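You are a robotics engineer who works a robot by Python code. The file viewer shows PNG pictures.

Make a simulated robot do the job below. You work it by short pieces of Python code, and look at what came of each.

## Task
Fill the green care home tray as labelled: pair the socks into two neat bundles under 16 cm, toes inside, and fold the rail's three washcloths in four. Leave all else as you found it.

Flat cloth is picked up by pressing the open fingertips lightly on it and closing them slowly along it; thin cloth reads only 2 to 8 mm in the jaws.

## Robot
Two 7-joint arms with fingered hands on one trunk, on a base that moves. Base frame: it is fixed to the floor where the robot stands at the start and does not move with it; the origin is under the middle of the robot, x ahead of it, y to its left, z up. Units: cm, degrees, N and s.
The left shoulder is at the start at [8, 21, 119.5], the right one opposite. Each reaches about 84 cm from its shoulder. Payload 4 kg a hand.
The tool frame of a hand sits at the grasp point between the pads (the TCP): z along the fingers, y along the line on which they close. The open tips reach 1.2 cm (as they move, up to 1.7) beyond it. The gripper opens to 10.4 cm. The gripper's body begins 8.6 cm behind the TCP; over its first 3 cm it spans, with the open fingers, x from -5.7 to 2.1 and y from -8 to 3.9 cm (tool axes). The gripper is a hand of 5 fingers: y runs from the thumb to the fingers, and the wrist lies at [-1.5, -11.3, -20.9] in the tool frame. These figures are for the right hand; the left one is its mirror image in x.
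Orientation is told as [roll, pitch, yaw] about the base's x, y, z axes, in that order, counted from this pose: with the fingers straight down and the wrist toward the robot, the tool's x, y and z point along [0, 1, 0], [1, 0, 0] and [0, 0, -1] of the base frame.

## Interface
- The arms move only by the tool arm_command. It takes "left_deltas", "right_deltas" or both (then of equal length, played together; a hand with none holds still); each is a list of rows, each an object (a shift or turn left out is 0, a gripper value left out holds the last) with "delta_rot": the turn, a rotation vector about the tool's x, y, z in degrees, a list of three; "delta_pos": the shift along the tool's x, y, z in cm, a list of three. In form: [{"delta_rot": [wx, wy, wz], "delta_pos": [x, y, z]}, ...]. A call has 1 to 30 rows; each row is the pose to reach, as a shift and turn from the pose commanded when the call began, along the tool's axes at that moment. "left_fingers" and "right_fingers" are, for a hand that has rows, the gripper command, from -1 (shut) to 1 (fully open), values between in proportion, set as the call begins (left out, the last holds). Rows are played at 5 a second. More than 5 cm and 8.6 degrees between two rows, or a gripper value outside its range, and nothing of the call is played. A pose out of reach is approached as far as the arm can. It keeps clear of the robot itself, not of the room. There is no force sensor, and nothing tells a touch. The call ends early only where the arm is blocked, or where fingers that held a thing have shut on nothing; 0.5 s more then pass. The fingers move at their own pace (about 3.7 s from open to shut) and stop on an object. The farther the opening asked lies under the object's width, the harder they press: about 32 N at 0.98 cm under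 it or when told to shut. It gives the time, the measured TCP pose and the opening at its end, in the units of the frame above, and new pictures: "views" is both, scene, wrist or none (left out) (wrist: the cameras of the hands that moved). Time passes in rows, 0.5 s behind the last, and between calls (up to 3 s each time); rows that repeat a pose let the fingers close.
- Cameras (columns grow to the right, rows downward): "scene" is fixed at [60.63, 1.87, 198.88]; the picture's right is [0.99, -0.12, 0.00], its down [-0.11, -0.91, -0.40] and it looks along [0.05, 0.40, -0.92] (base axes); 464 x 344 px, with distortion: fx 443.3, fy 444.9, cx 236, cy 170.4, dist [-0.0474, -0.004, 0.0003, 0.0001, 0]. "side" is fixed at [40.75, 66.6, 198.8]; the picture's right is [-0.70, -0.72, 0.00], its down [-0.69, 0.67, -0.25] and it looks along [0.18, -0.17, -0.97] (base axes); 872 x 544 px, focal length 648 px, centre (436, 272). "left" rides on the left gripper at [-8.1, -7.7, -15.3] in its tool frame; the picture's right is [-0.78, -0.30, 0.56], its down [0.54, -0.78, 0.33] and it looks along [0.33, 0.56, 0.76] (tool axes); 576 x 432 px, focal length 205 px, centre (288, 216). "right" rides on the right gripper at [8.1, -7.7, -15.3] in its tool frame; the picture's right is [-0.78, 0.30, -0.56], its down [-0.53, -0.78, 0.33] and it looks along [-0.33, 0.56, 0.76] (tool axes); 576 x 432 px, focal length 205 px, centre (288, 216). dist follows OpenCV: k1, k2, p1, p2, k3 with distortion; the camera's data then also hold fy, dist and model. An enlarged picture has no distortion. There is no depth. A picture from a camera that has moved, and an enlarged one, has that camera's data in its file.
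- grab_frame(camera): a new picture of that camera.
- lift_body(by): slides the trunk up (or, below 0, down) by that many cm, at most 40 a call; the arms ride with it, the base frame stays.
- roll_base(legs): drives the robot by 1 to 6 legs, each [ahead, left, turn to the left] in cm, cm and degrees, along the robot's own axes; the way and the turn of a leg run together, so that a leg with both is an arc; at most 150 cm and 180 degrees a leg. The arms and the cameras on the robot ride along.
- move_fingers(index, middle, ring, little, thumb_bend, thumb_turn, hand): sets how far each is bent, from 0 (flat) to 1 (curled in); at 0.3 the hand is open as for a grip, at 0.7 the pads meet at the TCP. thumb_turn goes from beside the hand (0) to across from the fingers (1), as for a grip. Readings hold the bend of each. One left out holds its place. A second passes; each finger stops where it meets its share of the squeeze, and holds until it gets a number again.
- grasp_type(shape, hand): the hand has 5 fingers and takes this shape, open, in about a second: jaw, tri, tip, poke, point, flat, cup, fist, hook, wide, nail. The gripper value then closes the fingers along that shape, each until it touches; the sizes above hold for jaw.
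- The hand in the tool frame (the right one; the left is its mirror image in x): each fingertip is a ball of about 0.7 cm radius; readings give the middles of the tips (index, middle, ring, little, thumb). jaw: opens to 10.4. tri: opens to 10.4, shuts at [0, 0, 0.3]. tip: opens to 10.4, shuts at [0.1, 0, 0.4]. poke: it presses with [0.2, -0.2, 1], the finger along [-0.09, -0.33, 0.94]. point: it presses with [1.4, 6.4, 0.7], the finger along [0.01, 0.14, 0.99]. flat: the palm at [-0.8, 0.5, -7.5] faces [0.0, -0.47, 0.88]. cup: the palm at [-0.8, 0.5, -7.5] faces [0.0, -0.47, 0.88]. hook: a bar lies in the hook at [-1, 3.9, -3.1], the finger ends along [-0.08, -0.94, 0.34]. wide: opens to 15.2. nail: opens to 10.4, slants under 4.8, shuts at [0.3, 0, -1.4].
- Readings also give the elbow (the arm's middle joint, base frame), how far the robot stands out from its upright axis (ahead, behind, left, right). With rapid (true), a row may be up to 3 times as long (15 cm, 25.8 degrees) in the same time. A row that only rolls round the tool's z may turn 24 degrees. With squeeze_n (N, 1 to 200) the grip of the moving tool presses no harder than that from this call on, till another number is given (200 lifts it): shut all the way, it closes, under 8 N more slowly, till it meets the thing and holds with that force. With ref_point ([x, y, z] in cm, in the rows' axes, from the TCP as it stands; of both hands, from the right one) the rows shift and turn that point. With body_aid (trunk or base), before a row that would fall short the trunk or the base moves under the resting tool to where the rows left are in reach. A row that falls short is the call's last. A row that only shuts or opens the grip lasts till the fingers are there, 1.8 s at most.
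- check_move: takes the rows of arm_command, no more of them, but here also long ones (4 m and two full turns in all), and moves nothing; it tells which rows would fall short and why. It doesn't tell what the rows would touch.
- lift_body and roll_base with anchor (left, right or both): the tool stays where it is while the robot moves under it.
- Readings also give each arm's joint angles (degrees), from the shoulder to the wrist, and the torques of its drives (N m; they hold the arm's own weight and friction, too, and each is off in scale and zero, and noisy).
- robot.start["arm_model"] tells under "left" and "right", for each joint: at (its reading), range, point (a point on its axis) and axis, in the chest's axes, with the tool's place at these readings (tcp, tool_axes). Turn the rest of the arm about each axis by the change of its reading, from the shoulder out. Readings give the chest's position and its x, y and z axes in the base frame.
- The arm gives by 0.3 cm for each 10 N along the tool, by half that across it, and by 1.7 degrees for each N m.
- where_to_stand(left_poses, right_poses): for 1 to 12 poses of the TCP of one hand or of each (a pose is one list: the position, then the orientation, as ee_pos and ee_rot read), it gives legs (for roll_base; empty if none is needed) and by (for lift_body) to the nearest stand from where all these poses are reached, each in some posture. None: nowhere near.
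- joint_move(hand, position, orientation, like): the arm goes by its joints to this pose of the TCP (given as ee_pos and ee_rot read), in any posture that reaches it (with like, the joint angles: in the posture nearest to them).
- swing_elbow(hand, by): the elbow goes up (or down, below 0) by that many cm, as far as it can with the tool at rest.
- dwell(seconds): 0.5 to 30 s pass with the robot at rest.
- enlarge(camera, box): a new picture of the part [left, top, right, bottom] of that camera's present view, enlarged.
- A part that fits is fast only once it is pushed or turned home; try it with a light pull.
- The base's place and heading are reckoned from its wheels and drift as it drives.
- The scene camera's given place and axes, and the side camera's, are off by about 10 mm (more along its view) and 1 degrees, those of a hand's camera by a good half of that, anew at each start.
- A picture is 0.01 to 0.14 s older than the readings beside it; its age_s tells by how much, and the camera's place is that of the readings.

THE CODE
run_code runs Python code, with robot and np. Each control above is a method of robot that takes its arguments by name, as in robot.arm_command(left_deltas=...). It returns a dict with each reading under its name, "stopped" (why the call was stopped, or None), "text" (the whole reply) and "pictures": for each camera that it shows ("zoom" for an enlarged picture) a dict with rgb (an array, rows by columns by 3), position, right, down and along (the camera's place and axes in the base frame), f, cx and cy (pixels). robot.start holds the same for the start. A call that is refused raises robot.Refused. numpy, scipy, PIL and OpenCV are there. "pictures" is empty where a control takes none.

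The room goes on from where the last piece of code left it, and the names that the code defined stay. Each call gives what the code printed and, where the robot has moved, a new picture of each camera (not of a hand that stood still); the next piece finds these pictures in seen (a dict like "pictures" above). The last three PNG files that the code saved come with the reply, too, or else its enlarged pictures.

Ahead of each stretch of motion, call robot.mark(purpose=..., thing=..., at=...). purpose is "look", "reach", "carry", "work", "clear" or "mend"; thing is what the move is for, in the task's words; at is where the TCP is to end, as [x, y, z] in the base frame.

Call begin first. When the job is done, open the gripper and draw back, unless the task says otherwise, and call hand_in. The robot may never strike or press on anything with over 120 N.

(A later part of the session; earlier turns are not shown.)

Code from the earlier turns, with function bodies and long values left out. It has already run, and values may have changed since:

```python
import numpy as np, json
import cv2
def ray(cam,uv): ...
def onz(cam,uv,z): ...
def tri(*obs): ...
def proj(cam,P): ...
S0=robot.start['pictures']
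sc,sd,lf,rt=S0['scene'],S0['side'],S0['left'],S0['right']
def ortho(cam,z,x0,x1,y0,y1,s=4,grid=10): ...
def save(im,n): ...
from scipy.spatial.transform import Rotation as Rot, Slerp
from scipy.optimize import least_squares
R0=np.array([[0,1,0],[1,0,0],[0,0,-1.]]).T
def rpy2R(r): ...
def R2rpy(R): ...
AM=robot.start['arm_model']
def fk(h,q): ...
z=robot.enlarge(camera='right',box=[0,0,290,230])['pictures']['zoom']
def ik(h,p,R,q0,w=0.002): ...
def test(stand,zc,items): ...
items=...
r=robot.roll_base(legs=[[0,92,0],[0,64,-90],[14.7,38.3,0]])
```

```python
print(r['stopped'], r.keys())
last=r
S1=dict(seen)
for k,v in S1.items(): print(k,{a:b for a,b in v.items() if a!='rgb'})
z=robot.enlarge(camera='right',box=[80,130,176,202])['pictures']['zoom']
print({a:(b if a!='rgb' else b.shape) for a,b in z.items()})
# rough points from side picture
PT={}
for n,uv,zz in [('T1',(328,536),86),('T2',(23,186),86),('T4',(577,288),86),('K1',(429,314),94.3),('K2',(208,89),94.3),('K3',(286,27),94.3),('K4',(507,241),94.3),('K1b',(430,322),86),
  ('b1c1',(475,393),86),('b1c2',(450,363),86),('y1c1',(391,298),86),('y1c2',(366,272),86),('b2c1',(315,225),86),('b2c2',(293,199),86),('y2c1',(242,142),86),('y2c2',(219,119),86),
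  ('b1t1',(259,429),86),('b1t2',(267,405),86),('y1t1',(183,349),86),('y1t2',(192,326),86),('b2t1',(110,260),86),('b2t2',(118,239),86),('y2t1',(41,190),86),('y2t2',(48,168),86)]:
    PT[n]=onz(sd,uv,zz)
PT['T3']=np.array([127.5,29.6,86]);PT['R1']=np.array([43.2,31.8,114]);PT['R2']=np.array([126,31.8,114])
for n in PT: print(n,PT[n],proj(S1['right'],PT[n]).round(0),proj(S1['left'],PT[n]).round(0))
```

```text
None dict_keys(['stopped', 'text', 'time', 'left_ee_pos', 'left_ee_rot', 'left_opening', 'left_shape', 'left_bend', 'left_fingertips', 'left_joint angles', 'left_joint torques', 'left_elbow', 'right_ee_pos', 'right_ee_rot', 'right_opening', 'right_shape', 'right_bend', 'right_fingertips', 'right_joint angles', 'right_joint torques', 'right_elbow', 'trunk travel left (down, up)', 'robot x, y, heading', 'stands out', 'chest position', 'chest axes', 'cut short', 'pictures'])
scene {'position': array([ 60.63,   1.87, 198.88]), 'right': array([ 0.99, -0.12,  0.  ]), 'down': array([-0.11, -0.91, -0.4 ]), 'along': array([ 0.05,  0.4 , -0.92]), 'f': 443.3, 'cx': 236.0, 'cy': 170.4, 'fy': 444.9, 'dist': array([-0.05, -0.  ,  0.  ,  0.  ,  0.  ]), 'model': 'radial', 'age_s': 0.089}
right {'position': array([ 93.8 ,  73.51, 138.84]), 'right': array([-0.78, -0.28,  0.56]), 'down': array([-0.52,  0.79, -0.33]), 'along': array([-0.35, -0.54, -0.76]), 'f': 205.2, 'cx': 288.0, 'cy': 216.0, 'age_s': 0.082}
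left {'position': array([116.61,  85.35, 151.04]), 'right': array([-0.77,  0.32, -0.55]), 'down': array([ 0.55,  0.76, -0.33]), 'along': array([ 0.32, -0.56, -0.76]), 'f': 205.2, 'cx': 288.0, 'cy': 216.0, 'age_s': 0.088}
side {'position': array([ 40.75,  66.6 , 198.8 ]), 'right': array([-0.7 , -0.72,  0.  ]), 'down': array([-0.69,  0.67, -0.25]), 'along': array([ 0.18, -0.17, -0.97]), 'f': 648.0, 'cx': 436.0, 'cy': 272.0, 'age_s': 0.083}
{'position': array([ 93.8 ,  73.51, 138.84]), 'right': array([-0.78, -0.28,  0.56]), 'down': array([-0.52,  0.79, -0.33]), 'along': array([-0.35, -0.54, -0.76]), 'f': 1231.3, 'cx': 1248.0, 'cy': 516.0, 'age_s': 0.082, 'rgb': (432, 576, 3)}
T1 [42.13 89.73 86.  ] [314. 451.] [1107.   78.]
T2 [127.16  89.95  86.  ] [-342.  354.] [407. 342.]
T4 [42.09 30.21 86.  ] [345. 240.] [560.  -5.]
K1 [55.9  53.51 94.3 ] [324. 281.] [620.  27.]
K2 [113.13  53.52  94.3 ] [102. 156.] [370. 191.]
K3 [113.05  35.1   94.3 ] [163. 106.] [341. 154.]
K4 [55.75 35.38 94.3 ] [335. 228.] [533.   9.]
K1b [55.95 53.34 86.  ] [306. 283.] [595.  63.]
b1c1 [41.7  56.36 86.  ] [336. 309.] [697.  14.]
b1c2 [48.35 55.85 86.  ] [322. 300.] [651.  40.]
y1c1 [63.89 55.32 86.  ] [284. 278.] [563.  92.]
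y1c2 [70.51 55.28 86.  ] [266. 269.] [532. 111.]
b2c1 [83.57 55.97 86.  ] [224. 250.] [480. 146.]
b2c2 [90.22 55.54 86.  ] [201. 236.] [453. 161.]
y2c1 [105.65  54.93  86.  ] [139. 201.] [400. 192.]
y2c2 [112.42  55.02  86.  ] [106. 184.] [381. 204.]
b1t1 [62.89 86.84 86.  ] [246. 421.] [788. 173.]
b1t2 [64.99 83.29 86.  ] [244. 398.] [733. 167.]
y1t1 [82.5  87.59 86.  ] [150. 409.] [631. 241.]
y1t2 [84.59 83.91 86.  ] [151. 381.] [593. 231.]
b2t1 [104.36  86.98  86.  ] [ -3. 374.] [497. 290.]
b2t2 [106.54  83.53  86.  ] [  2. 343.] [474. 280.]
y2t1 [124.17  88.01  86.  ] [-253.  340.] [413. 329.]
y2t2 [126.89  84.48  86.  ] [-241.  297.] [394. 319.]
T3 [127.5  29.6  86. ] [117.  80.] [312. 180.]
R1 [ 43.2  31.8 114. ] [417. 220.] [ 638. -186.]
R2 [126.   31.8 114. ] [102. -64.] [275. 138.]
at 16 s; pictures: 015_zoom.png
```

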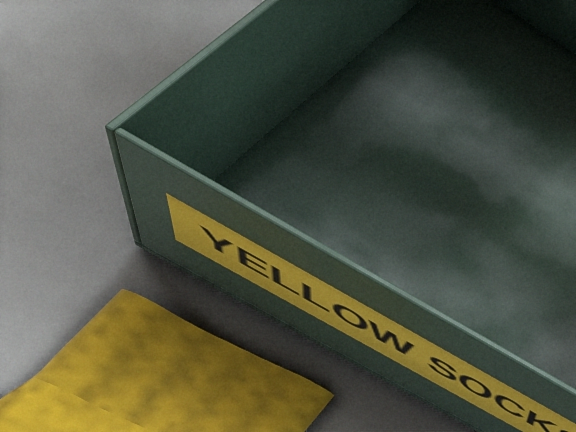

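```python
def camR(c): return np.array([c['right'],c['down'],c['along']]).T
def mod(c,d):
    c=dict(c);R=camR(c);R2=R@Rot.from_rotvec(np.radians(d[3:6])).as_matrix()
    c['position']=np.array(c['position'])+R@d[:3];c['right'],c['down'],c['along']=R2.T
    return c
def xf(c,b,piv=np.array([80,100,0.])):
    # robot reckoned frame -> true world; b=(dx,dy,dyaw)
    c=dict(c);Rz=Rot.from_euler('z',b[2],degrees=True).as_matrix()
    c['position']=Rz@(np.array(c['position'])-piv)+piv+[b[0],b[1],0]
    for k in('right','down','along'):c[k]=Rz@np.array(c[k])
    return c
OBS={}
OBS['side']={'T1':(328,536),'T2':(23,186),'T4':(577,288),'K1':(429,314),'K2':(208,89),'K3':(286,27),'K4':(507,241),'b1c1':(475,393),'b1c2':(450,363),'y1c1':(391,298),'y1c2':(366,272),'b2c1':(315,225),'b2c2':(293,199),'y2c1':(242,142),'y2c2':(219,119),'b1t1':(259,429),'b1t2':(267,405),'y1t1':(183,349),'y1t2':(192,326),'b2t1':(110,260),'b2t2':(118,239),'y2t1':(41,190),'y2t2':(48,168),'R1':(609,244)}
OBS['scene']={'T1':(145.5,60),'T2':(414,34),'T4':(154,255),'K1':(196.5,152),'K2':(413,129),'b1c1':(146.5,160),'b1c2':(171,158),'R1':(131,213),'b1t1':(213,62),'b1t2':(221,70),'b2t1':(346,48),'b2t2':(355,56)}
OBS['left0']={'T1':(253.5,323),'T2':(223,163),'T4':(437,236),'b1c1':(341,284),'b1c2':(332.5,261),'R1':(420,181),'K2':(269.5,122),'K4':(384,203)}
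OBS['right1']={'T3':(108,84),'K2':(97.7,151),'K3':(157,105),'y2c2':(100.7,178.3),'y2c1':(135.7,196),'b2c2':(194,230),'b2c1':(218,244),'y1t1':(145,393),'y1t2':(144,369),'b1t1':(237,407),'b1t2':(235,386)}
OBS['left1']={'T2':(390,334),'T3':(309,182),'K2':(360,193),'K3':(335,158),'K4':(514,29),'y2c2':(372,206),'y2c1':(390,194),'b2c2':(440,167),'b2c1':(465,153),'b2t1':(472,286),'b2t2':(453,277),'y2t1':(399,322),'y2t2':(382,313),'R2':(271,140)}
RAW={'side':S0['side'],'scene':S0['scene'],'left0':S0['left'],'right0':S0['right'],'left1':S1['left'],'right1':S1['right']}
SIG={'side':.7,'scene':.7,'left0':1,'right0':1,'left1':1,'right1':1}
def ba(verbose=True):
    names=[n for n in PT if sum(n in o for o in OBS.values())>=1]
    def unpack(x):
        D={'side':x[0:6],'scene':x[6:12],'left':x[12:18],'right':x[18:24]};b=x[24:27];zt=x[27]
        P={n:x[28+3*i:31+3*i] for i,n in enumerate(names)}
        C={}
        for k in RAW:
            c=mod(RAW[k],D[k.rstrip('0123456789')])
            if k[-1].isdigit() and k[-1]!='0': c=xf(c,b)
            C[k]=c
        return D,b,zt,P,C
    def f(x):
        D,b,zt,P,C=unpack(x);e=[]
        for k,o in OBS.items():
            if not o: continue
            e.append(((proj(C[k],np.array([P[n] for n in o]))-np.array(list(o.values())))/SIG[k]).ravel())
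        for k in('side','scene'): e.append(D[k]/[.7,.7,1.5,.7,.7,.7])
        for k in('left','right'): e.append(D[k]/[.4,.4,.7,.4,.4,.4])
        e.append(b/[10,10,5])
        for n in names:
            if n[0]=='T' or n=='K1b': e.append([(P[n][2]-zt)/.05])
            elif n[0] in 'by': e.append([(P[n][2]-zt-.4)/.3])
            e.append((P[n]-PT[n])/30)
        return np.concatenate(e)
    x0=np.r_[np.zeros(27),86,np.concatenate([PT[n] for n in names])]
    s=least_squares(f,x0,loss='soft_l1',f_scale=2)
    D,b,zt,P,C=unpack(s.x)
    cov=np.linalg.inv(s.jac.T@s.jac)
    if verbose:
        print('D',D,'b',b,'zt %.2f +- %.2f'%(zt,cov[27,27]**.5))
        for k,o in OBS.items():
            print(k,{n:tuple((proj(C[k],P[n])-o[n]).round(1)) for n in o if np.linalg.norm(proj(C[k],P[n])-o[n])>1.5*SIG[k]})
    return D,b,zt,P,C
D,bdrift,zt,P,C=ba()
def sheet(camname,key,names,fn,half=12):
    tiles=[];H,W=RAW[key]['rgb'].shape[:2];info={}
    for n in names:
        uv=proj(C[key],P[n])
        if not(2<uv[0]<W-2 and 2<uv[1]<H-2): continue
        w,h=W/6,H/6
        l=int(np.clip(uv[0]-w/2,0,W-w-1));t=int(np.clip(uv[1]-h/2,0,H-h-1))
        z=robot.enlarge(camera=camname,box=[l,t,l+int(np.ceil(w)),t+int(np.ceil(h))])['pictures']['zoom']
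        o,d=ray(RAW[key],uv);c=proj(z,o+d*100)
        M=np.array([[2,0,80-2*c[0]],[0,2,80-2*c[1]]])
        im=cv2.warpAffine(z['rgb'],M,(160,160),flags=cv2.INTER_CUBIC)
        im=np.clip((im/255.)**.7*255,0,255).astype(np.uint8)
        for a in(0,1):
            for s in(-1,1):
                p0=[80,80];p1=[80,80];p0[a]+=s*5;p1[a]+=s*14;cv2.line(im,tuple(p0),tuple(p1),(255,0,0),1)
        cv2.putText(im,n,(2,14),0,.5,(255,0,255),1);im[0]=0;im[:,0]=0
        tiles.append(im);info[n]=(z,c,len(tiles)-1)
    while len(tiles)%6: tiles.append(np.zeros((160,160,3),np.uint8))
    save(np.vstack([np.hstack(tiles[i:i+6]) for i in range(0,len(tiles),6)]),fn)
    return info
I={}
I['side']=sheet('side','side',[n for n in P if n not in('b2t1','b2t2','y2t1','y2t2','b1t1','y2c2','T2')],'a.png')
I['right1']=sheet('right','right1',[n for n in P if n not in('K1','K4','R1','T4','b1c1','b1c2')],'b.png')
I['left1']=sheet('left','left1',list(P),'c.png')
```

```text
D {'side': array([-0.05,  0.58, -0.6 , -0.39, -0.1 , -0.04]), 'scene': array([-0.08, -0.06,  1.28, -1.01, -0.13,  0.14]), 'left': array([-0.03, -0.04, -0.7 , -0.43, -0.04, -0.25]), 'right': array([ 0.11, -0.05,  0.79, -0.12,  0.49,  0.59])} b [-0.28  3.71  0.69] zt 80.51 +- 1.05
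side {'K4': (np.float64(0.9), np.float64(1.0))}
scene {}
left0 {'K4': (np.float64(-2.5), np.float64(-8.8))}
right1 {}
left1 {'T3': (np.float64(1.4), np.float64(1.8))}
at 16 s; pictures: a.png, b.png, c.png
```

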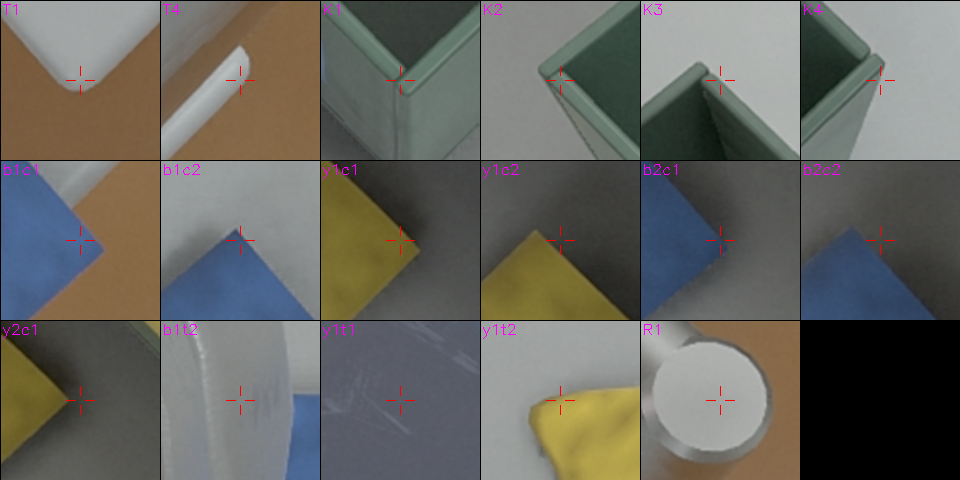

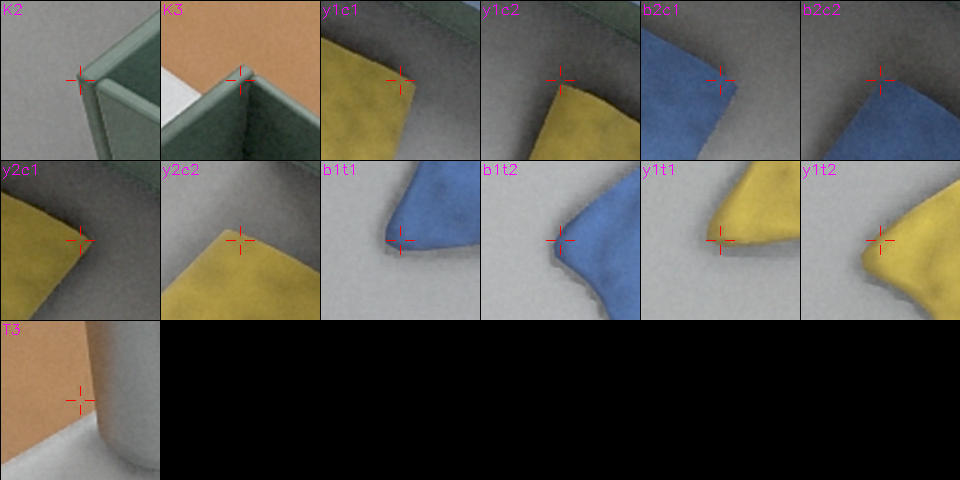

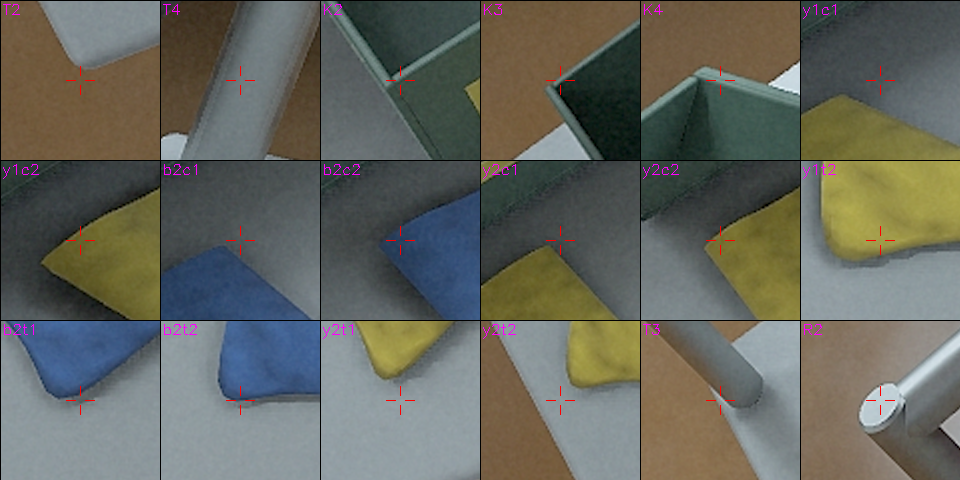

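```python
def refine(key,offs,info=None):
    info=info or I[key]
    for n,(dx,dy) in offs.items():
        z,c,_=info[n];o,d=ray(z,c+np.array([dx,dy])/2.)
        OBS.setdefault(key,{})[n]=tuple(proj(RAW[key],o+d*100))
refine('side',{'T1':(-4,20),'T4':(9,-25),'K1':(0,1),'K2':(-12,-8),'K3':(-16,-8),'K4':(-8,-25),'b1c1':(24,10),'b1c2':(-3,-11),'y1c1':(20,11),'y1c2':(-24,-10),'b2c1':(9,11),'b2c2':(-27,-13),'y2c1':(-10,0),'y1t2':(-30,8),'R1':(-9,-4)})
refine('right1',{'K2':(10,-4),'K3':(9,-9),'y1c1':(16,5),'y1c2':(1,5),'b2c1':(18,7),'b2c2':(4,-3),'y2c1':(13,1),'y2c2':(-12,-11),'b1t1':(-14,6),'b1t2':(-7,7),'y1t1':(-12,1),'y1t2':(-19,20)})
refine('left1',{'T2':(2,-7),'K2':(-10,4),'K3':(-11,8),'K4':(-20,-7),'y1c1':(-39,14),'y1c2':(-39,23),'b2c1':(-15,5),'b2c2':(-21,5),'y2c1':(-11,5),'y2c2':(-16,7),'y1t2':(-52,20),'b2t1':(-22,-1),'b2t2':(-18,-1),'y2t1':(-15,-20),'y2t2':(10,-14),'R2':(0,4)})
OBS['right1'].pop('T3');OBS['left1'].pop('T3');OBS['left0'].pop('K4')
for n in PT: PT[n]=P[n].copy()
SIG.update({'side':.4,'right1':.4,'left1':.4,'left0':.8,'scene':.6})
D,bdrift,zt,P,C=ba()
I['scene']=sheet('scene','scene',list(P),'a.png')
# start pictures of the hand cameras: plain upscaled tiles
def sheet2(key,names,fn):
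    tiles=[];info={};cam=RAW[key];H,W=cam['rgb'].shape[:2]
    for n in names:
        uv=proj(C[key],P[n])
        if not(2<uv[0]<W-2 and 2<uv[1]<H-2): continue
        M=np.array([[6,0,80-6*uv[0]],[0,6,80-6*uv[1]]])
        im=cv2.warpAffine(cam['rgb'],M,(160,160),flags=cv2.INTER_CUBIC)
        im=np.clip((im/255.)**.7*255,0,255).astype(np.uint8)
        for a in(0,1):
            for s in(-1,1):
                p0=[80,80];p1=[80,80];p0[a]+=s*5;p1[a]+=s*14;cv2.line(im,tuple(p0),tuple(p1),(255,0,0),1)
        cv2.putText(im,n,(2,14),0,.5,(255,0,255),1);im[0]=0;im[:,0]=0
        tiles.append(im);info[n]=uv
    while len(tiles)%6: tiles.append(np.zeros((160,160,3),np.uint8))
    save(np.vstack([np.hstack(tiles[i:i+6]) for i in range(0,len(tiles),6)]),fn)
    return info
I['left0']=sheet2('left0',list(P),'b.png')
I['right0']=sheet2('right0',list(P),'c.png')
```

```text
Traceback (most recent call last):
  File "code10", line 11, in <module>
    for n in PT: PT[n]=P[n].copy()
                       ~^^^
KeyError: 'K1b'
at 16 s; pictures: none, as the robot has not moved
```

```python
for n in P: PT[n]=P[n].copy()
SIG.update({'side':.4,'right1':.4,'left1':.4,'left0':.8,'scene':.6})
D,bdrift,zt,P,C=ba()
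I['scene']=sheet('scene','scene',list(P),'a.png')
def sheet2(key,names,fn):
    tiles=[];info={};cam=RAW[key];H,W=cam['rgb'].shape[:2]
    for n in names:
        uv=proj(C[key],P[n])
        if not(2<uv[0]<W-2 and 2<uv[1]<H-2): continue
        M=np.array([[6,0,80-6*uv[0]],[0,6,80-6*uv[1]]])
        im=cv2.warpAffine(cam['rgb'],M,(160,160),flags=cv2.INTER_CUBIC)
        im=np.clip((im/255.)**.7*255,0,255).astype(np.uint8)
        for a in(0,1):
            for s in(-1,1):
                p0=[80,80];p1=[80,80];p0[a]+=s*5;p1[a]+=s*14;cv2.line(im,tuple(p0),tuple(p1),(255,0,0),1)
        cv2.putText(im,n,(2,14),0,.5,(255,0,255),1);im[0]=0;im[:,0]=0
        tiles.append(im);info[n]=uv
    while len(tiles)%6: tiles.append(np.zeros((160,160,3),np.uint8))
    save(np.vstack([np.hstack(tiles[i:i+6]) for i in range(0,len(tiles),6)]),fn)
    return info
I['left0']=sheet2('left0',list(P),'b.png')
I['right0']=sheet2('right0',list(P),'c.png')
```

```text
D {'side': array([ 0.3 ,  0.4 , -0.03, -0.37, -0.04,  0.12]), 'scene': array([ 0.35,  0.22,  1.15, -1.11, -0.36,  0.19]), 'left': array([-0.15,  0.06, -1.15, -0.21,  0.39, -0.33]), 'right': array([-0.01, -0.1 ,  0.89, -0.21,  0.5 ,  0.17])} b [-0.22  2.88  0.48] zt 80.77 +- 0.99
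side {'y2c2': (np.float64(-0.7), np.float64(-0.7))}
scene {}
left0 {}
right1 {'y2c2': (np.float64(1.1), np.float64(0.4))}
left1 {'y2t2': (np.float64(-0.7), np.float64(-0.2))}
at 16 s; pictures: a.png, b.png, c.png
```

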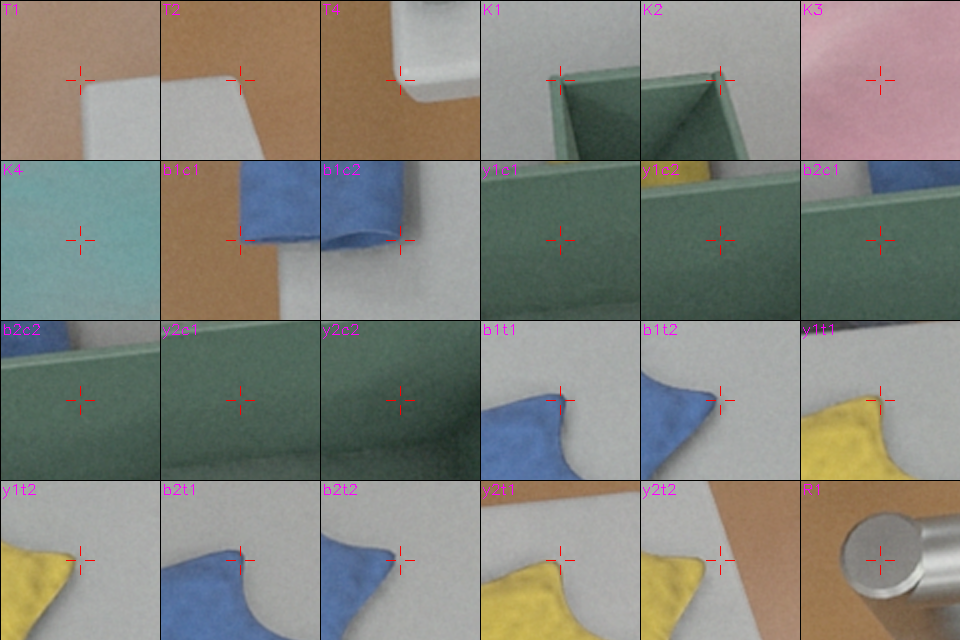

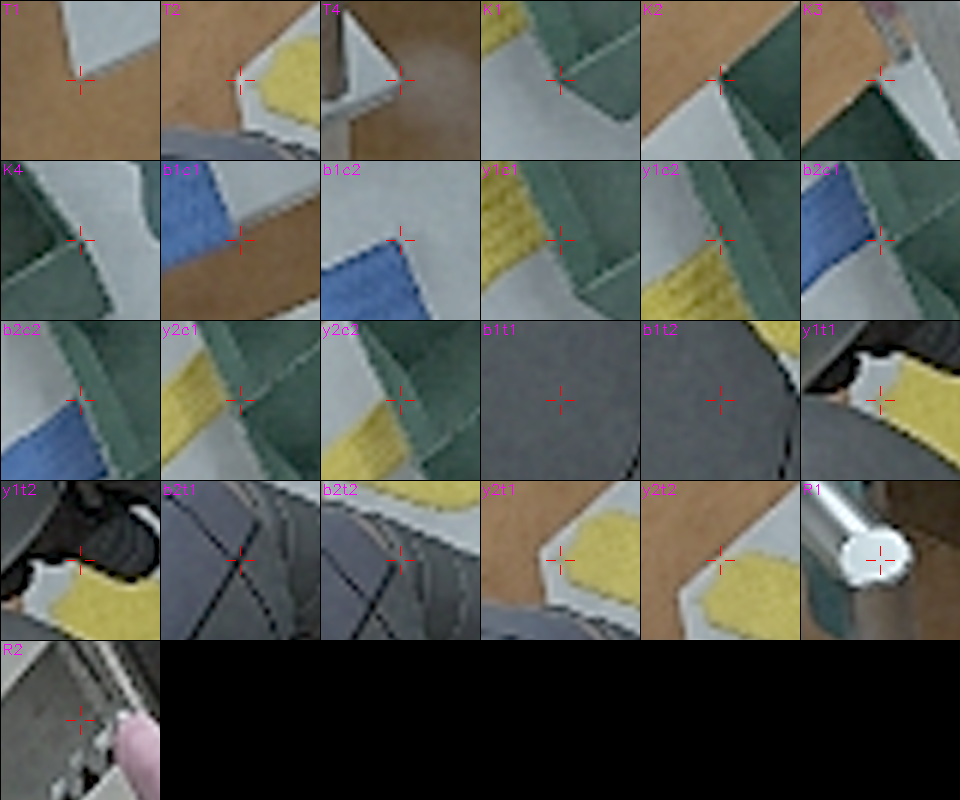

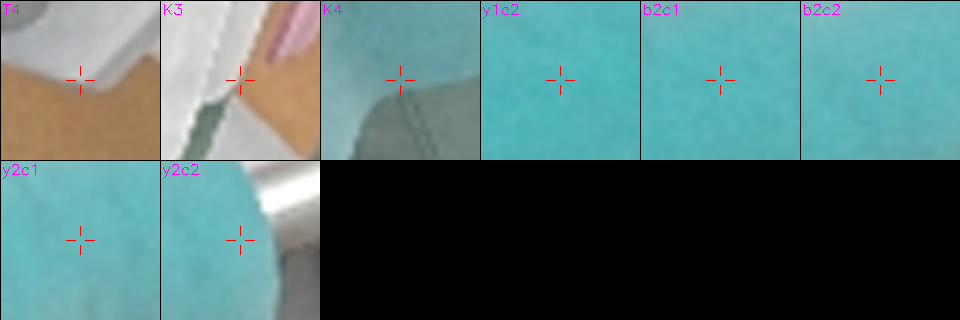

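```python
refine('scene',{'T1':(2,3),'T2':(-3,-5),'T4':(-3,-8),'K1':(-2,0),'K2':(-4,-3),'b1c1':(1,2),'b1c2':(0,-2),'b1t1':(3,-4),'b1t2':(-4,-1),'y1t1':(-2,-3),'y1t2':(-6,-4),'b2t1':(0,-8),'b2t2':(-6,-7),'y2t1':(-3,3),'y2t2':(-17,1),'R1':(2,-6)})
for n,o in {'T1':(-3,0),'T2':(-4,0),'T4':(0,-4),'K1':(0,-3),'K2':(0,-4),'K3':(-5,2),'K4':(-4,0),'b1c1':(-5,-6),'b1c2':(-3,-2),'R1':(-4,-7)}.items():
    OBS['left0'][n]=tuple(I['left0'][n]+np.array(o)/6)
OBS['side'].pop('y2c2');SIG.update({'scene':.4,'left0':.6})
D,bdrift,zt,P,C=ba()
for n in P: print(n,P[n],end='; ')
save(ortho(C['side'],zt+.5,35,140,20,100,s=10,grid=5),'a.png')
save(ortho(C['scene'],zt+.5,35,140,20,100,s=10,grid=5),'b.png')
```

```text
D {'side': array([ 0.29,  0.09,  0.16, -0.59,  0.04,  0.06]), 'scene': array([ 0.51,  0.3 ,  1.23, -1.04, -0.55,  0.2 ]), 'left': array([-0.17,  0.15, -1.17, -0.33,  0.47, -0.29]), 'right': array([-0.03, -0.09,  0.66, -0.35,  0.26,  0.16])} b [-0.99  2.44  0.55] zt 81.22 +- 0.89
side {'y2t2': (np.float64(0.1), np.float64(0.8))}
scene {'y2t2': (np.float64(0.7), np.float64(-0.2))}
left0 {}
right1 {}
left1 {}
T1 [41.05 91.6  81.21]; T2 [129.2   91.42  81.22]; T4 [41.19 29.   81.22]; K1 [55.38 53.5  89.38]; K2 [114.93  53.45  89.61]; K3 [114.82  34.54  89.66]; K4 [55.31 34.59 89.62]; b1c1 [40.25 56.45 81.57]; b1c2 [47.63 56.06 81.68]; y1c1 [63.23 55.41 81.57]; y1c2 [70.66 55.69 81.92]; b2c1 [83.6  56.24 81.62]; b2c2 [91.05 55.96 81.96]; y2c1 [106.61  55.19  81.7 ]; y2c2 [114.13  55.41  81.77]; b1t1 [62.7  88.26 81.33]; b1t2 [64.8  84.57 81.47]; y1t1 [82.93 88.96 81.55]; y1t2 [85.29 85.59 81.5 ]; b2t1 [105.6   88.3   81.43]; b2t2 [107.71  84.72  81.56]; y2t1 [125.85  89.18  81.59]; y2t2 [128.25  85.64  81.85]; R1 [ 42.14  31.12 111.36]; R2 [127.49  32.9  112.91];
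at 16 s; pictures: a.png, b.png
```

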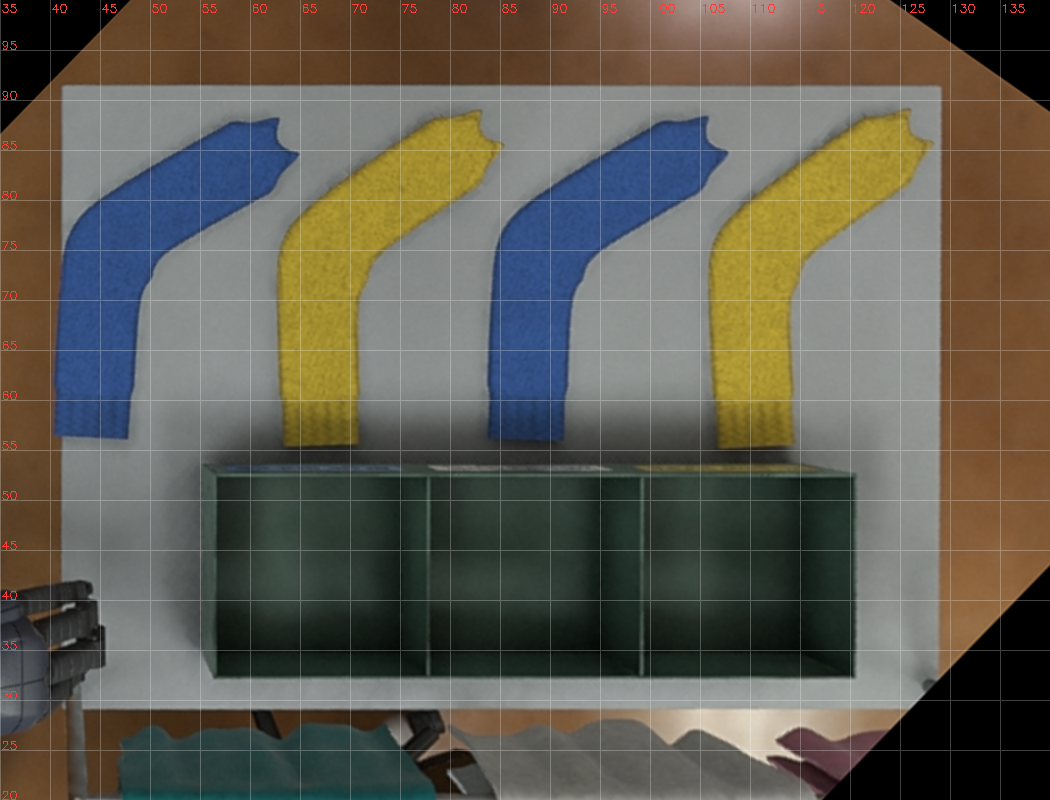

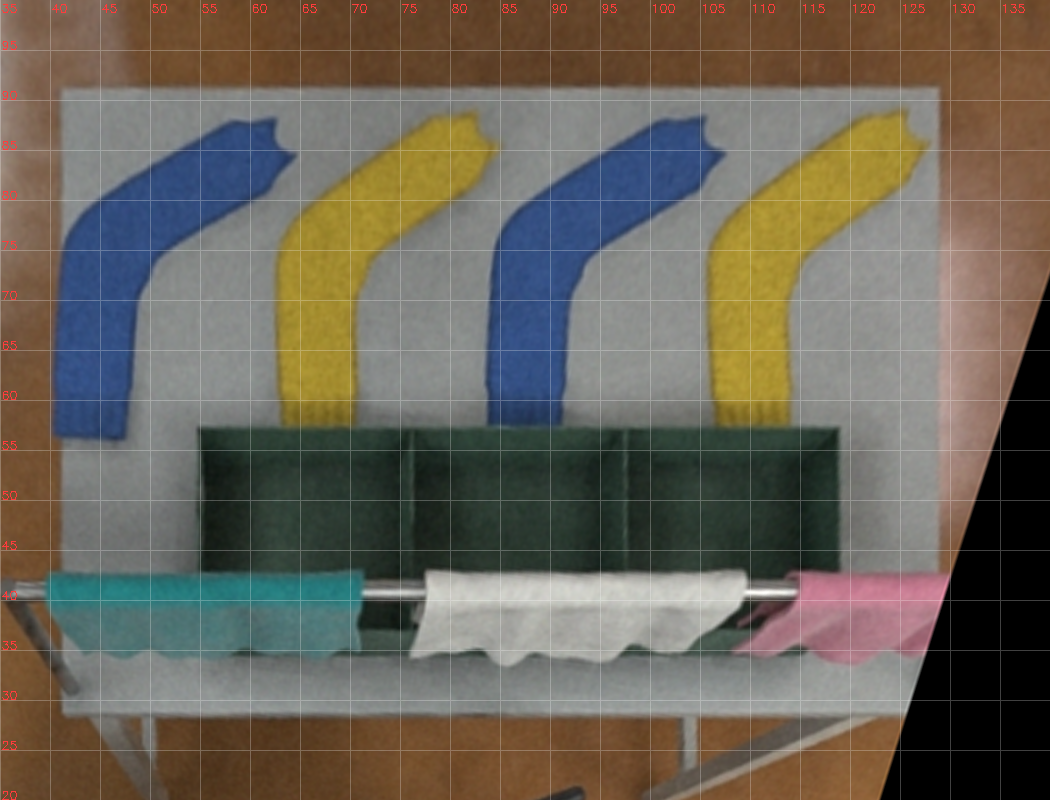

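```python
from scipy.interpolate import CubicSpline, PchipInterpolator
PIV=np.array([80,100,0.]);DR=np.array(bdrift)
def Rz(a): return Rot.from_euler('z',a,degrees=True).as_matrix()
def r2w(p,R): return Rz(DR[2])@(np.array(p,float)-PIV)+PIV+[DR[0],DR[1],0],Rz(DR[2])@R
def w2r(p,R): return Rz(-DR[2])@(np.array(p,float)-PIV-[DR[0],DR[1],0])+PIV,Rz(-DR[2])@R
CMD={}
def sync(r,hands=('left','right')):
    for h in hands: CMD[h]=(np.array(r[h+'_ee_pos'],float),rpy2R(r[h+'_ee_rot']))
sync(last)
def cur(h): return r2w(*CMD[h])
def meas(h,r=None):
    r=r or last; return r2w(r[h+'_ee_pos'],rpy2R(r[h+'_ee_rot']))
def ori(yaw,tilt=0,side=0):
    # yaw: heading of tool y; tilt>0: fingers swing toward tool y (wrist lower); side: about tool y
    return Rz(yaw)@Rot.from_euler('y',-tilt,degrees=True).as_matrix()@Rot.from_euler('x',side,degrees=True).as_matrix()@R0
def curve(h,wps,knots=None):
    p0,Rr=cur(h);Ps=np.array([p0]+[np.array(w[0],float) for w in wps]);Rs=[Rr]
    for w in wps: Rs.append(w[1] if len(w)>1 and w[1] is not None else Rs[-1])
    RR=Rot.from_matrix(np.array(Rs))
    if knots is None:
        d=np.maximum(np.linalg.norm(np.diff(Ps,axis=0),axis=1),(RR[1:]*RR[:-1].inv()).magnitude()*180/np.pi*.55)+1e-3
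        knots=np.r_[0,np.cumsum(d)]/d.sum()
    sp=PchipInterpolator(knots,Ps);sl=Slerp(knots,RR)
    return (lambda s:(sp(s),sl(np.clip(s,0,1)).as_matrix())),knots
def ease(n,ramp=.25):
    t=np.linspace(0,1,400);v=np.minimum(1,np.minimum(t,1-t)/ramp);v=np.sin(v*np.pi/2)**1.5+.03
    s=np.cumsum(v);s=(s-s[0])/(s[-1]-s[0]);return np.interp(np.arange(1,n+1)/n,t,s)
def plan(L=None,R=None,step=4.2,rot=7.8,nmin=2,ramp=.25):
    W={h:w for h,w in(('left',L),('right',R)) if w}
    cs={h:curve(h,w) for h,w in W.items()}
    if len(W)==2 and len(L)==len(R):
        k=(cs['left'][1]+cs['right'][1])/2;cs={h:curve(h,w,k) for h,w in W.items()}
    for n in range(nmin,200):
        s=np.r_[0,ease(n,ramp)];out={};ok=True
        for h in W:
            p,Rm=cs[h][0](s);rr=Rot.from_matrix(Rm)
            if np.linalg.norm(np.diff(p,axis=0),axis=1).max()>step or np.degrees((rr[1:]*rr[:-1].inv()).magnitude().max())>rot: ok=False;break
            out[h]=list(zip(p[1:],Rm[1:]))
        if ok: return out
def rows(h,poses):
    p0,Rr=CMD[h];o=[]
    for p,Rm in poses:
        p,Rm=w2r(p,Rm)
        o.append({'delta_pos':[float(v) for v in Rr.T@(p-p0)],'delta_rot':[float(v) for v in np.degrees(Rot.from_matrix(Rr.T@Rm).as_rotvec())]})
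    return o
def g(op): return float(np.clip(-1+2*op/10.4,-1,1))
def show(r=None):
    r=r or last
    for h in('left','right'):
        p,Rm=meas(h,r);print(h,'p',p,'err',p-cur(h)[0],'rpy',R2rpy(Rm).round(1),'open',r[h+'_opening'],'q',np.array(r[h+'_joint angles']).round(0),'elb',np.array(r[h+'_elbow']).round(0))
    print('t',r['time'],'stopped',r['stopped'],'chest',r['chest position'])
KNOWN=set(robot.start.keys())
LOG=[]
def play(pl,lo=None,ro=None,**kw):
    global last
    n=len(next(iter(pl.values())));k=int(np.ceil(n/30));cuts=np.linspace(0,n,k+1).astype(int)
    for a,b in zip(cuts[:-1],cuts[1:]):
        args={h+'_deltas':rows(h,pl[h][a:b]) for h in pl}
        if lo is not None and 'left' in pl: args['left_fingers']=g(lo)
        if ro is not None and 'right' in pl: args['right_fingers']=g(ro)
        r=robot.arm_command(**args,**kw);last=r;LOG.append(r)
        ex={k:v for k,v in r.items() if k not in KNOWN}
        if ex: print('EXTRA',ex)
        if r['stopped']:
            print('STOPPED',r['stopped']);sync(r,list(pl));return False
        for h in pl: CMD[h]=w2r(*pl[h][b-1])
    return True
def check(pl):
    n=len(next(iter(pl.values())));idx=np.unique(np.linspace(0,n-1,min(n,30)).round().astype(int))
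    r=robot.check_move(**{h+'_deltas':rows(h,[pl[h][i] for i in idx]) for h in pl});print(n,'rows:',r['text'])
ZT=zt
gL=np.array([59.0,83.5]);gR=np.array([44.4,61.2])
pl=plan(L=[((*gL,ZT+11),ori(-150)),((*(gL+[43,0]),ZT+11),),((*(gL+[43,0]),ZT+1),)],R=[((*gR,ZT+11),ori(-94)),((*(gR+[43.3,0]),ZT+11),),((*(gR+[43.3,0]),ZT+1),)])
check(pl)
pl=plan(L=[((*gL,ZT+1),ori(-150))],R=[((*gR,ZT+1),ori(-94))])
check(pl)
show()
```

```text
64 rows: left hand would fall short: row 23 (row 23: the arm would meet the robot's body; short by 0.8 cm and 0.0 degrees; another posture of the arm reaches the last pose; with body_aid the robot looks for a place from which the rows are in reach)
left fingertips at the last pose, as now bent (base frame): [[97.3, 78.6, 82.0], [98.1, 77.1, 81.9], [98.8, 75.5, 82.3], [99.8, 74.4, 84.2], [107.8, 83.8, 82.1]]
right fingertips at the last pose, as now bent (base frame): [[88.2, 52.9, 82.0], [86.5, 53.0, 81.9], [84.9, 53.1, 82.3], [83.4, 53.4, 84.2], [88.6, 64.6, 82.1]]
26 rows: every row is in reach
left fingertips at the last pose, as now bent (base frame): [[54.3, 79.0, 81.9], [55.1, 77.5, 81.8], [55.8, 76.0, 82.2], [56.8, 74.8, 84.1], [64.8, 84.2, 82.0]]
right fingertips at the last pose, as now bent (base frame): [[44.9, 53.4, 82.0], [43.2, 53.4, 81.9], [41.5, 53.6, 82.2], [40.1, 53.9, 84.1], [45.3, 65.1, 82.0]]
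left p [123.65  80.39 135.71] err [0. 0. 0.] rpy [ -0.4   0.2 -91. ] open 10.36 q [  87.   97.  -33.   84.   92. -111.    2.] elb [129. 105. 132.]
right p [ 84.76  68.63 123.66] err [0. 0. 0.] rpy [ -0.2   0.3 -91. ] open 10.36 q [  -1.  107.  -78.   81. -112.   99. -102.] elb [ 55.  79. 138.]
t 16.0 stopped None chest [78.6, 114.71, 129.71]
at 16 s; pictures: scene, side
```

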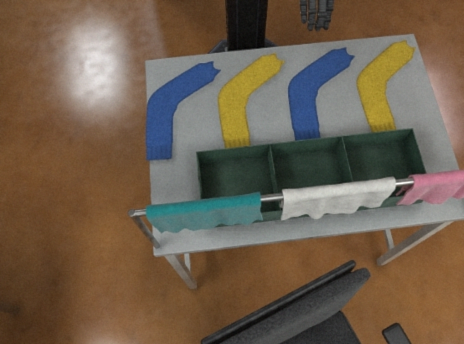

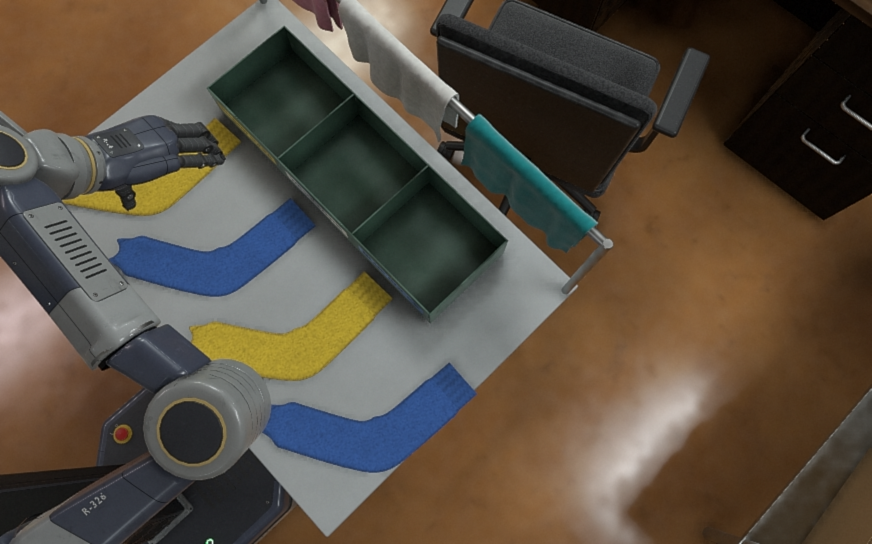

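```python
robot.mark(purpose='reach',thing='blue sock (cuff and toe)',at=[45,58.8,ZT+1.5])
pl=plan(L=[((gL[0]+8,gL[1],ZT+18),ori(-145)),((*gL,ZT+7),ori(-150))],R=[((gR[0]+4,gR[1]+1,ZT+18),ori(-94)),((*gR,ZT+7),ori(-94))],step=4.6)
print(len(pl['left']))
play(pl,lo=4.6,ro=4.6);show()
print(last['left_fingertips'],last['right_fingertips'],last['left_bend'])
```

```text
26
EXTRA {"left joints allow a turn about the tool's z of": [20.0, -150.0], "right joints allow a turn about the tool's z of": [130.0, -10.0]}
left p [58.88 83.59 88.2 ] err [-0.12  0.09 -0.02] rpy [  -0.1    0.2 -150.1] open 4.62 q [  -3.   63. -107.   87.   32.  -48.   54.] elb [ 99.  79. 117.]
right p [44.21 61.32 88.27] err [-0.19  0.12  0.05] rpy [  0.2   0.1 -94. ] open 4.62 q [  62.   65. -104.   78. -137.   41. -140.] elb [ 32.  97. 117.]
t 22.2 stopped None chest [78.08, 114.73, 129.8]
[[-0.62, 2.96, 0.36], [1.1, 2.98, 0.4], [2.7, 3.1, 0.03], [4.21, 3.34, -1.17], [0.01, -3.07, 0.28]] [[0.62, 2.98, 0.34], [-1.07, 3.01, 0.41], [-2.73, 3.12, 0.04], [-4.18, 3.28, -1.21], [-0.05, -3.05, 0.3]] [0.52, 0.52, 0.52, 0.52, 0.52, 1.0]
at 22 s; pictures: scene, right, left, side
```

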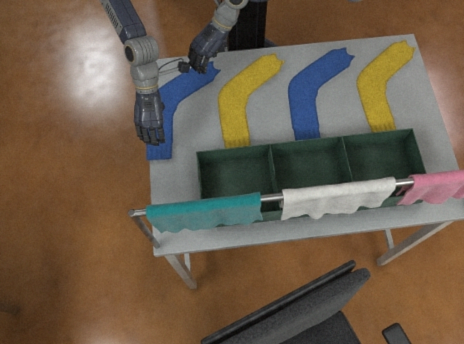

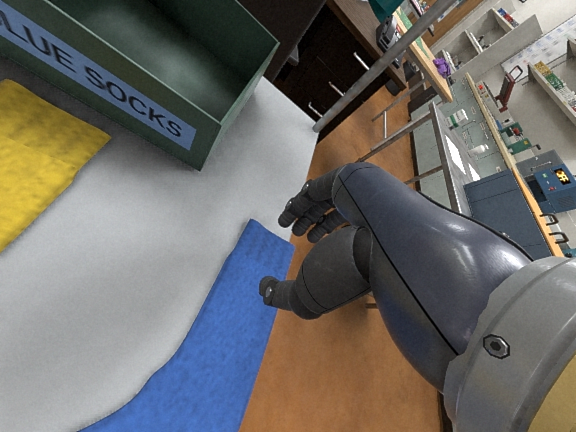

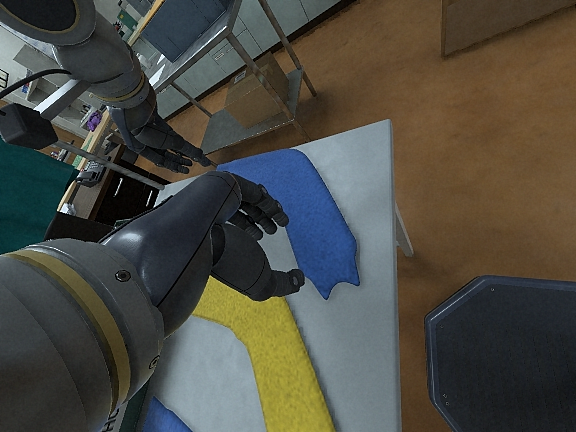

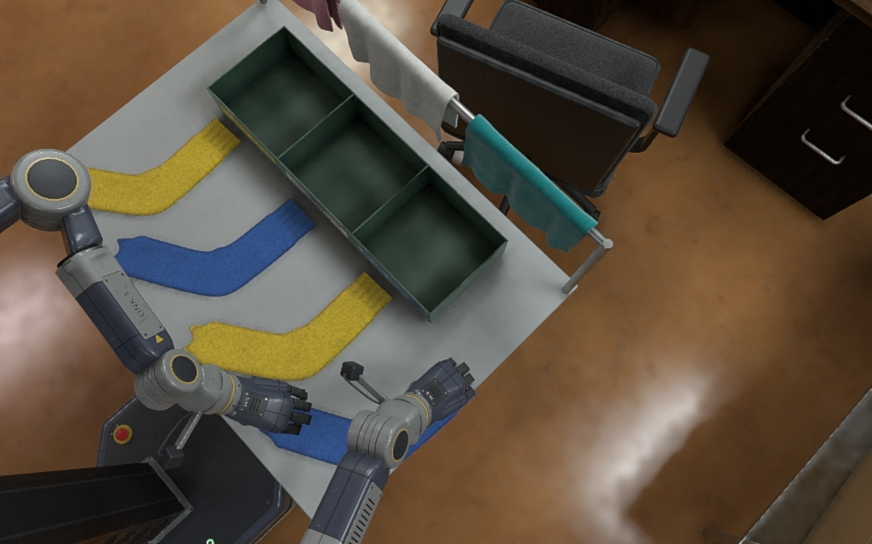

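```python
S2=dict(seen)
RAW['left2']=S2['left'];RAW['right2']=S2['right'];SIG['left2']=.5;SIG['right2']=.5
for k in('left2','right2'): C[k]=xf(mod(RAW[k],D[k[:-1]]),bdrift)
I['right2']=sheet('right','right2',list(P),'a.png')
I['left2']=sheet('left','left2',list(P),'b.png')
# side view with the hands' reckoned fingertips drawn in
def tips(h,r=None):
    r=r or last;p,Rm=meas(h,r);return np.array(r[h+'_fingertips'])@Rm.T+p
def zoomw(name,box):
    z=robot.enlarge(camera=name,box=[int(v) for v in box])['pictures']['zoom'];z=mod(z,D[name])
    return xf(z,DR) if name in('left','right') else z
z=zoomw('side',[250,320,490,470]);im=z['rgb'].copy()
for h in('left','right'):
    for t in tips(h):
        u=proj(z,t);cv2.circle(im,(int(u[0]),int(u[1])),int(.7*z['f']/112),(255,0,0),1)
save(im,'c.png')
```

```text
at 22 s; pictures: a.png, b.png, c.png
```

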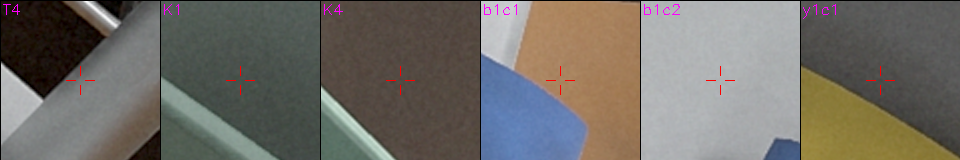

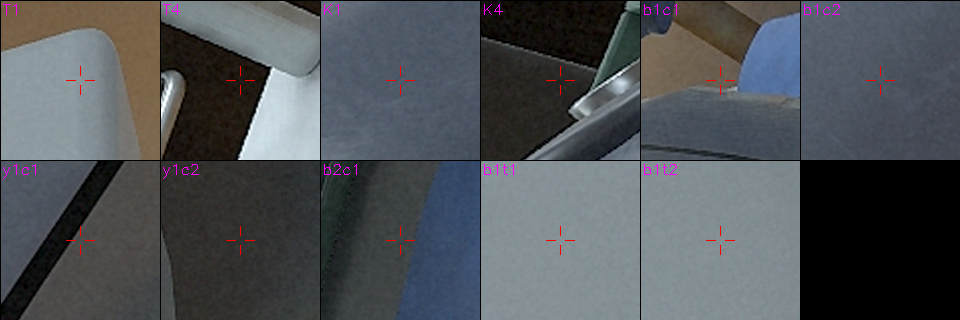

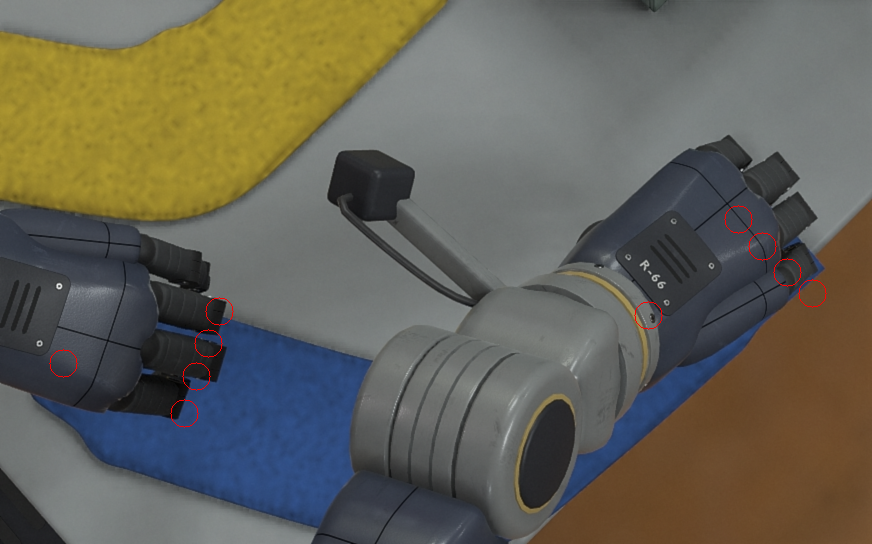

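```python
OBS['right2']={'K4':(278,41),'b1c1':(295,245),'b1c2':(251,219),'y1c1':(111,135),'y1c2':(8,80)}
OBS['left2']={'T1':(390,119),'b1t1':(359,285),'b1t2':(326,300)}
SIG['left2']=1;SIG['right2']=1
D,bdrift,zt,P,C=ba()
I['right2']=sheet('right','right2',['K1','K4','b1c1','b1c2','y1c1','y1c2'],'a.png')
I['left2']=sheet('left','left2',['T1','b1t1','b1t2','b2c1','b2c2'],'b.png')
DR=np.array(bdrift)
z=zoomw('side',[250,320,490,470]);im=z['rgb'].copy()
for h in('left','right'):
    for t in tips(h):
        u=proj(z,t);cv2.circle(im,(int(u[0]),int(u[1])),int(.7*z['f']/112),(255,0,0),1)
    u=proj(z,C[h+'2']['position']);cv2.circle(im,(int(u[0]),int(u[1])),5,(0,255,0),1)
save(im,'c.png')
```

```text
D {'side': array([ 0.19,  0.14, -0.88, -0.63, -0.02, -0.08]), 'scene': array([ 0.93,  0.52,  0.02, -1.09, -0.57,  0.06]), 'left': array([ 0.02,  0.34, -1.43, -0.42,  0.5 , -0.42]), 'right': array([ 0.31,  0.19,  1.03, -0.42,  0.2 , -0.05])} b [0.49 3.04 0.56] zt 79.86 +- 0.47
side {'y2t2': (np.float64(0.1), np.float64(0.8))}
scene {'y2t2': (np.float64(0.7), np.float64(-0.2))}
left0 {}
right1 {}
left1 {}
right2 {'b1c2': (np.float64(-1.0), np.float64(-1.2))}
left2 {}
at 22 s; pictures: a.png, b.png, c.png
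```

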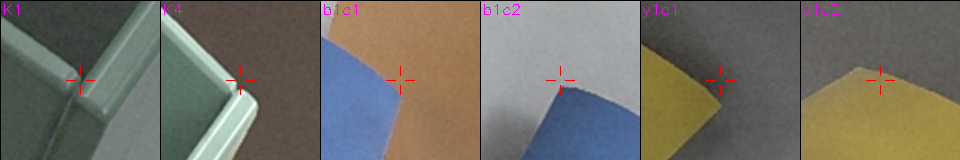

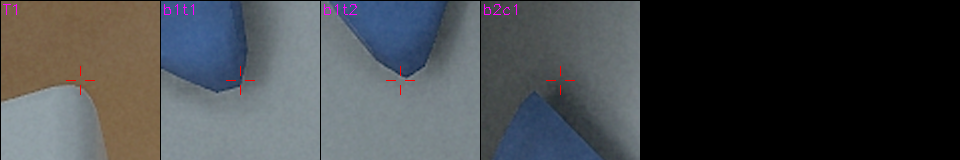

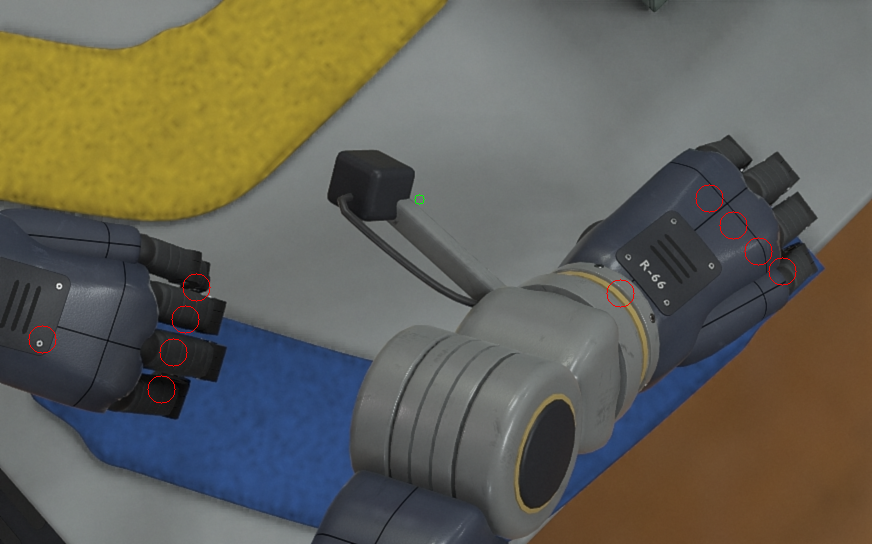

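```python
refine('right2',{'K1':(2,12),'K4':(-2,14),'b1c1':(2,18),'b1c2':(1,6),'y1c1':(1,26),'y1c2':(-21,-13)})
refine('left2',{'T1':(6,2),'b1t1':(-8,9),'b1t2':(6,-3),'b2c1':(-26,11)})
SIG['left2']=.6;SIG['right2']=.6
D,bdrift,zt,P,C=ba();DR=np.array(bdrift)
for n in P: print(n,P[n],end='; ')
ims=[]
for h,box in(('right',[220,180,360,330]),('left',[216,180,356,330])):
    z=zoomw(h,box);im=np.clip((z['rgb']/255.)**.6*255,0,255).astype(np.uint8)
    for t in tips(h):
        u=proj(z,t);cv2.circle(im,(int(u[0]),int(u[1])),int(.7*z['f']/((t-z['position'])@z['along'])),(255,0,0),1)
    ims.append(im)
save(np.hstack(ims),'a.png')
save(ortho(C['side'],zt+.5,35,140,20,100,s=10,grid=5),'b.png')
```

```text
D {'side': array([ 0.11,  0.14, -0.82, -0.55,  0.06,  0.04]), 'scene': array([ 0.9 ,  0.55, -0.04, -1.14, -0.52,  0.18]), 'left': array([ 0.07,  0.32, -1.38, -0.29,  0.57, -0.35]), 'right': array([ 0.34,  0.18,  1.  , -0.52,  0.33,  0.03])} b [0.67 2.76 0.6 ] zt 79.93 +- 0.45
side {'y2t2': (np.float64(0.1), np.float64(0.9))}
scene {'y2t2': (np.float64(0.6), np.float64(-0.2))}
left0 {}
right1 {}
left1 {}
right2 {}
left2 {}
T1 [41.01 92.31 79.91]; T2 [130.8   92.14  79.93]; T4 [41.15 28.51 79.94]; K1 [55.6  53.49 88.35]; K2 [116.3   53.47  88.51]; K3 [116.23  34.18  88.49]; K4 [55.56 34.2  88.44]; b1c1 [40.17 56.51 80.32]; b1c2 [47.7  56.08 80.49]; y1c1 [63.61 55.43 80.27]; y1c2 [71.2  55.69 80.71]; b2c1 [84.38 56.27 80.45]; b2c2 [91.98 55.99 80.68]; y2c1 [107.83  55.21  80.41]; y2c2 [115.48  55.45  80.48]; b1t1 [63.06 88.86 80.18]; b1t2 [65.14 85.16 80.17]; y1t1 [83.68 89.62 80.26]; y1t2 [86.09 86.19 80.22]; b2t1 [106.77  88.96  80.15]; b2t2 [108.93  85.31  80.27]; y2t1 [127.39  89.86  80.32]; y2t2 [129.84  86.26  80.58]; R1 [ 42.11  30.73 110.75]; R2 [129.    33.36 112.7 ];
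at 22 s; pictures: a.png, b.png
```

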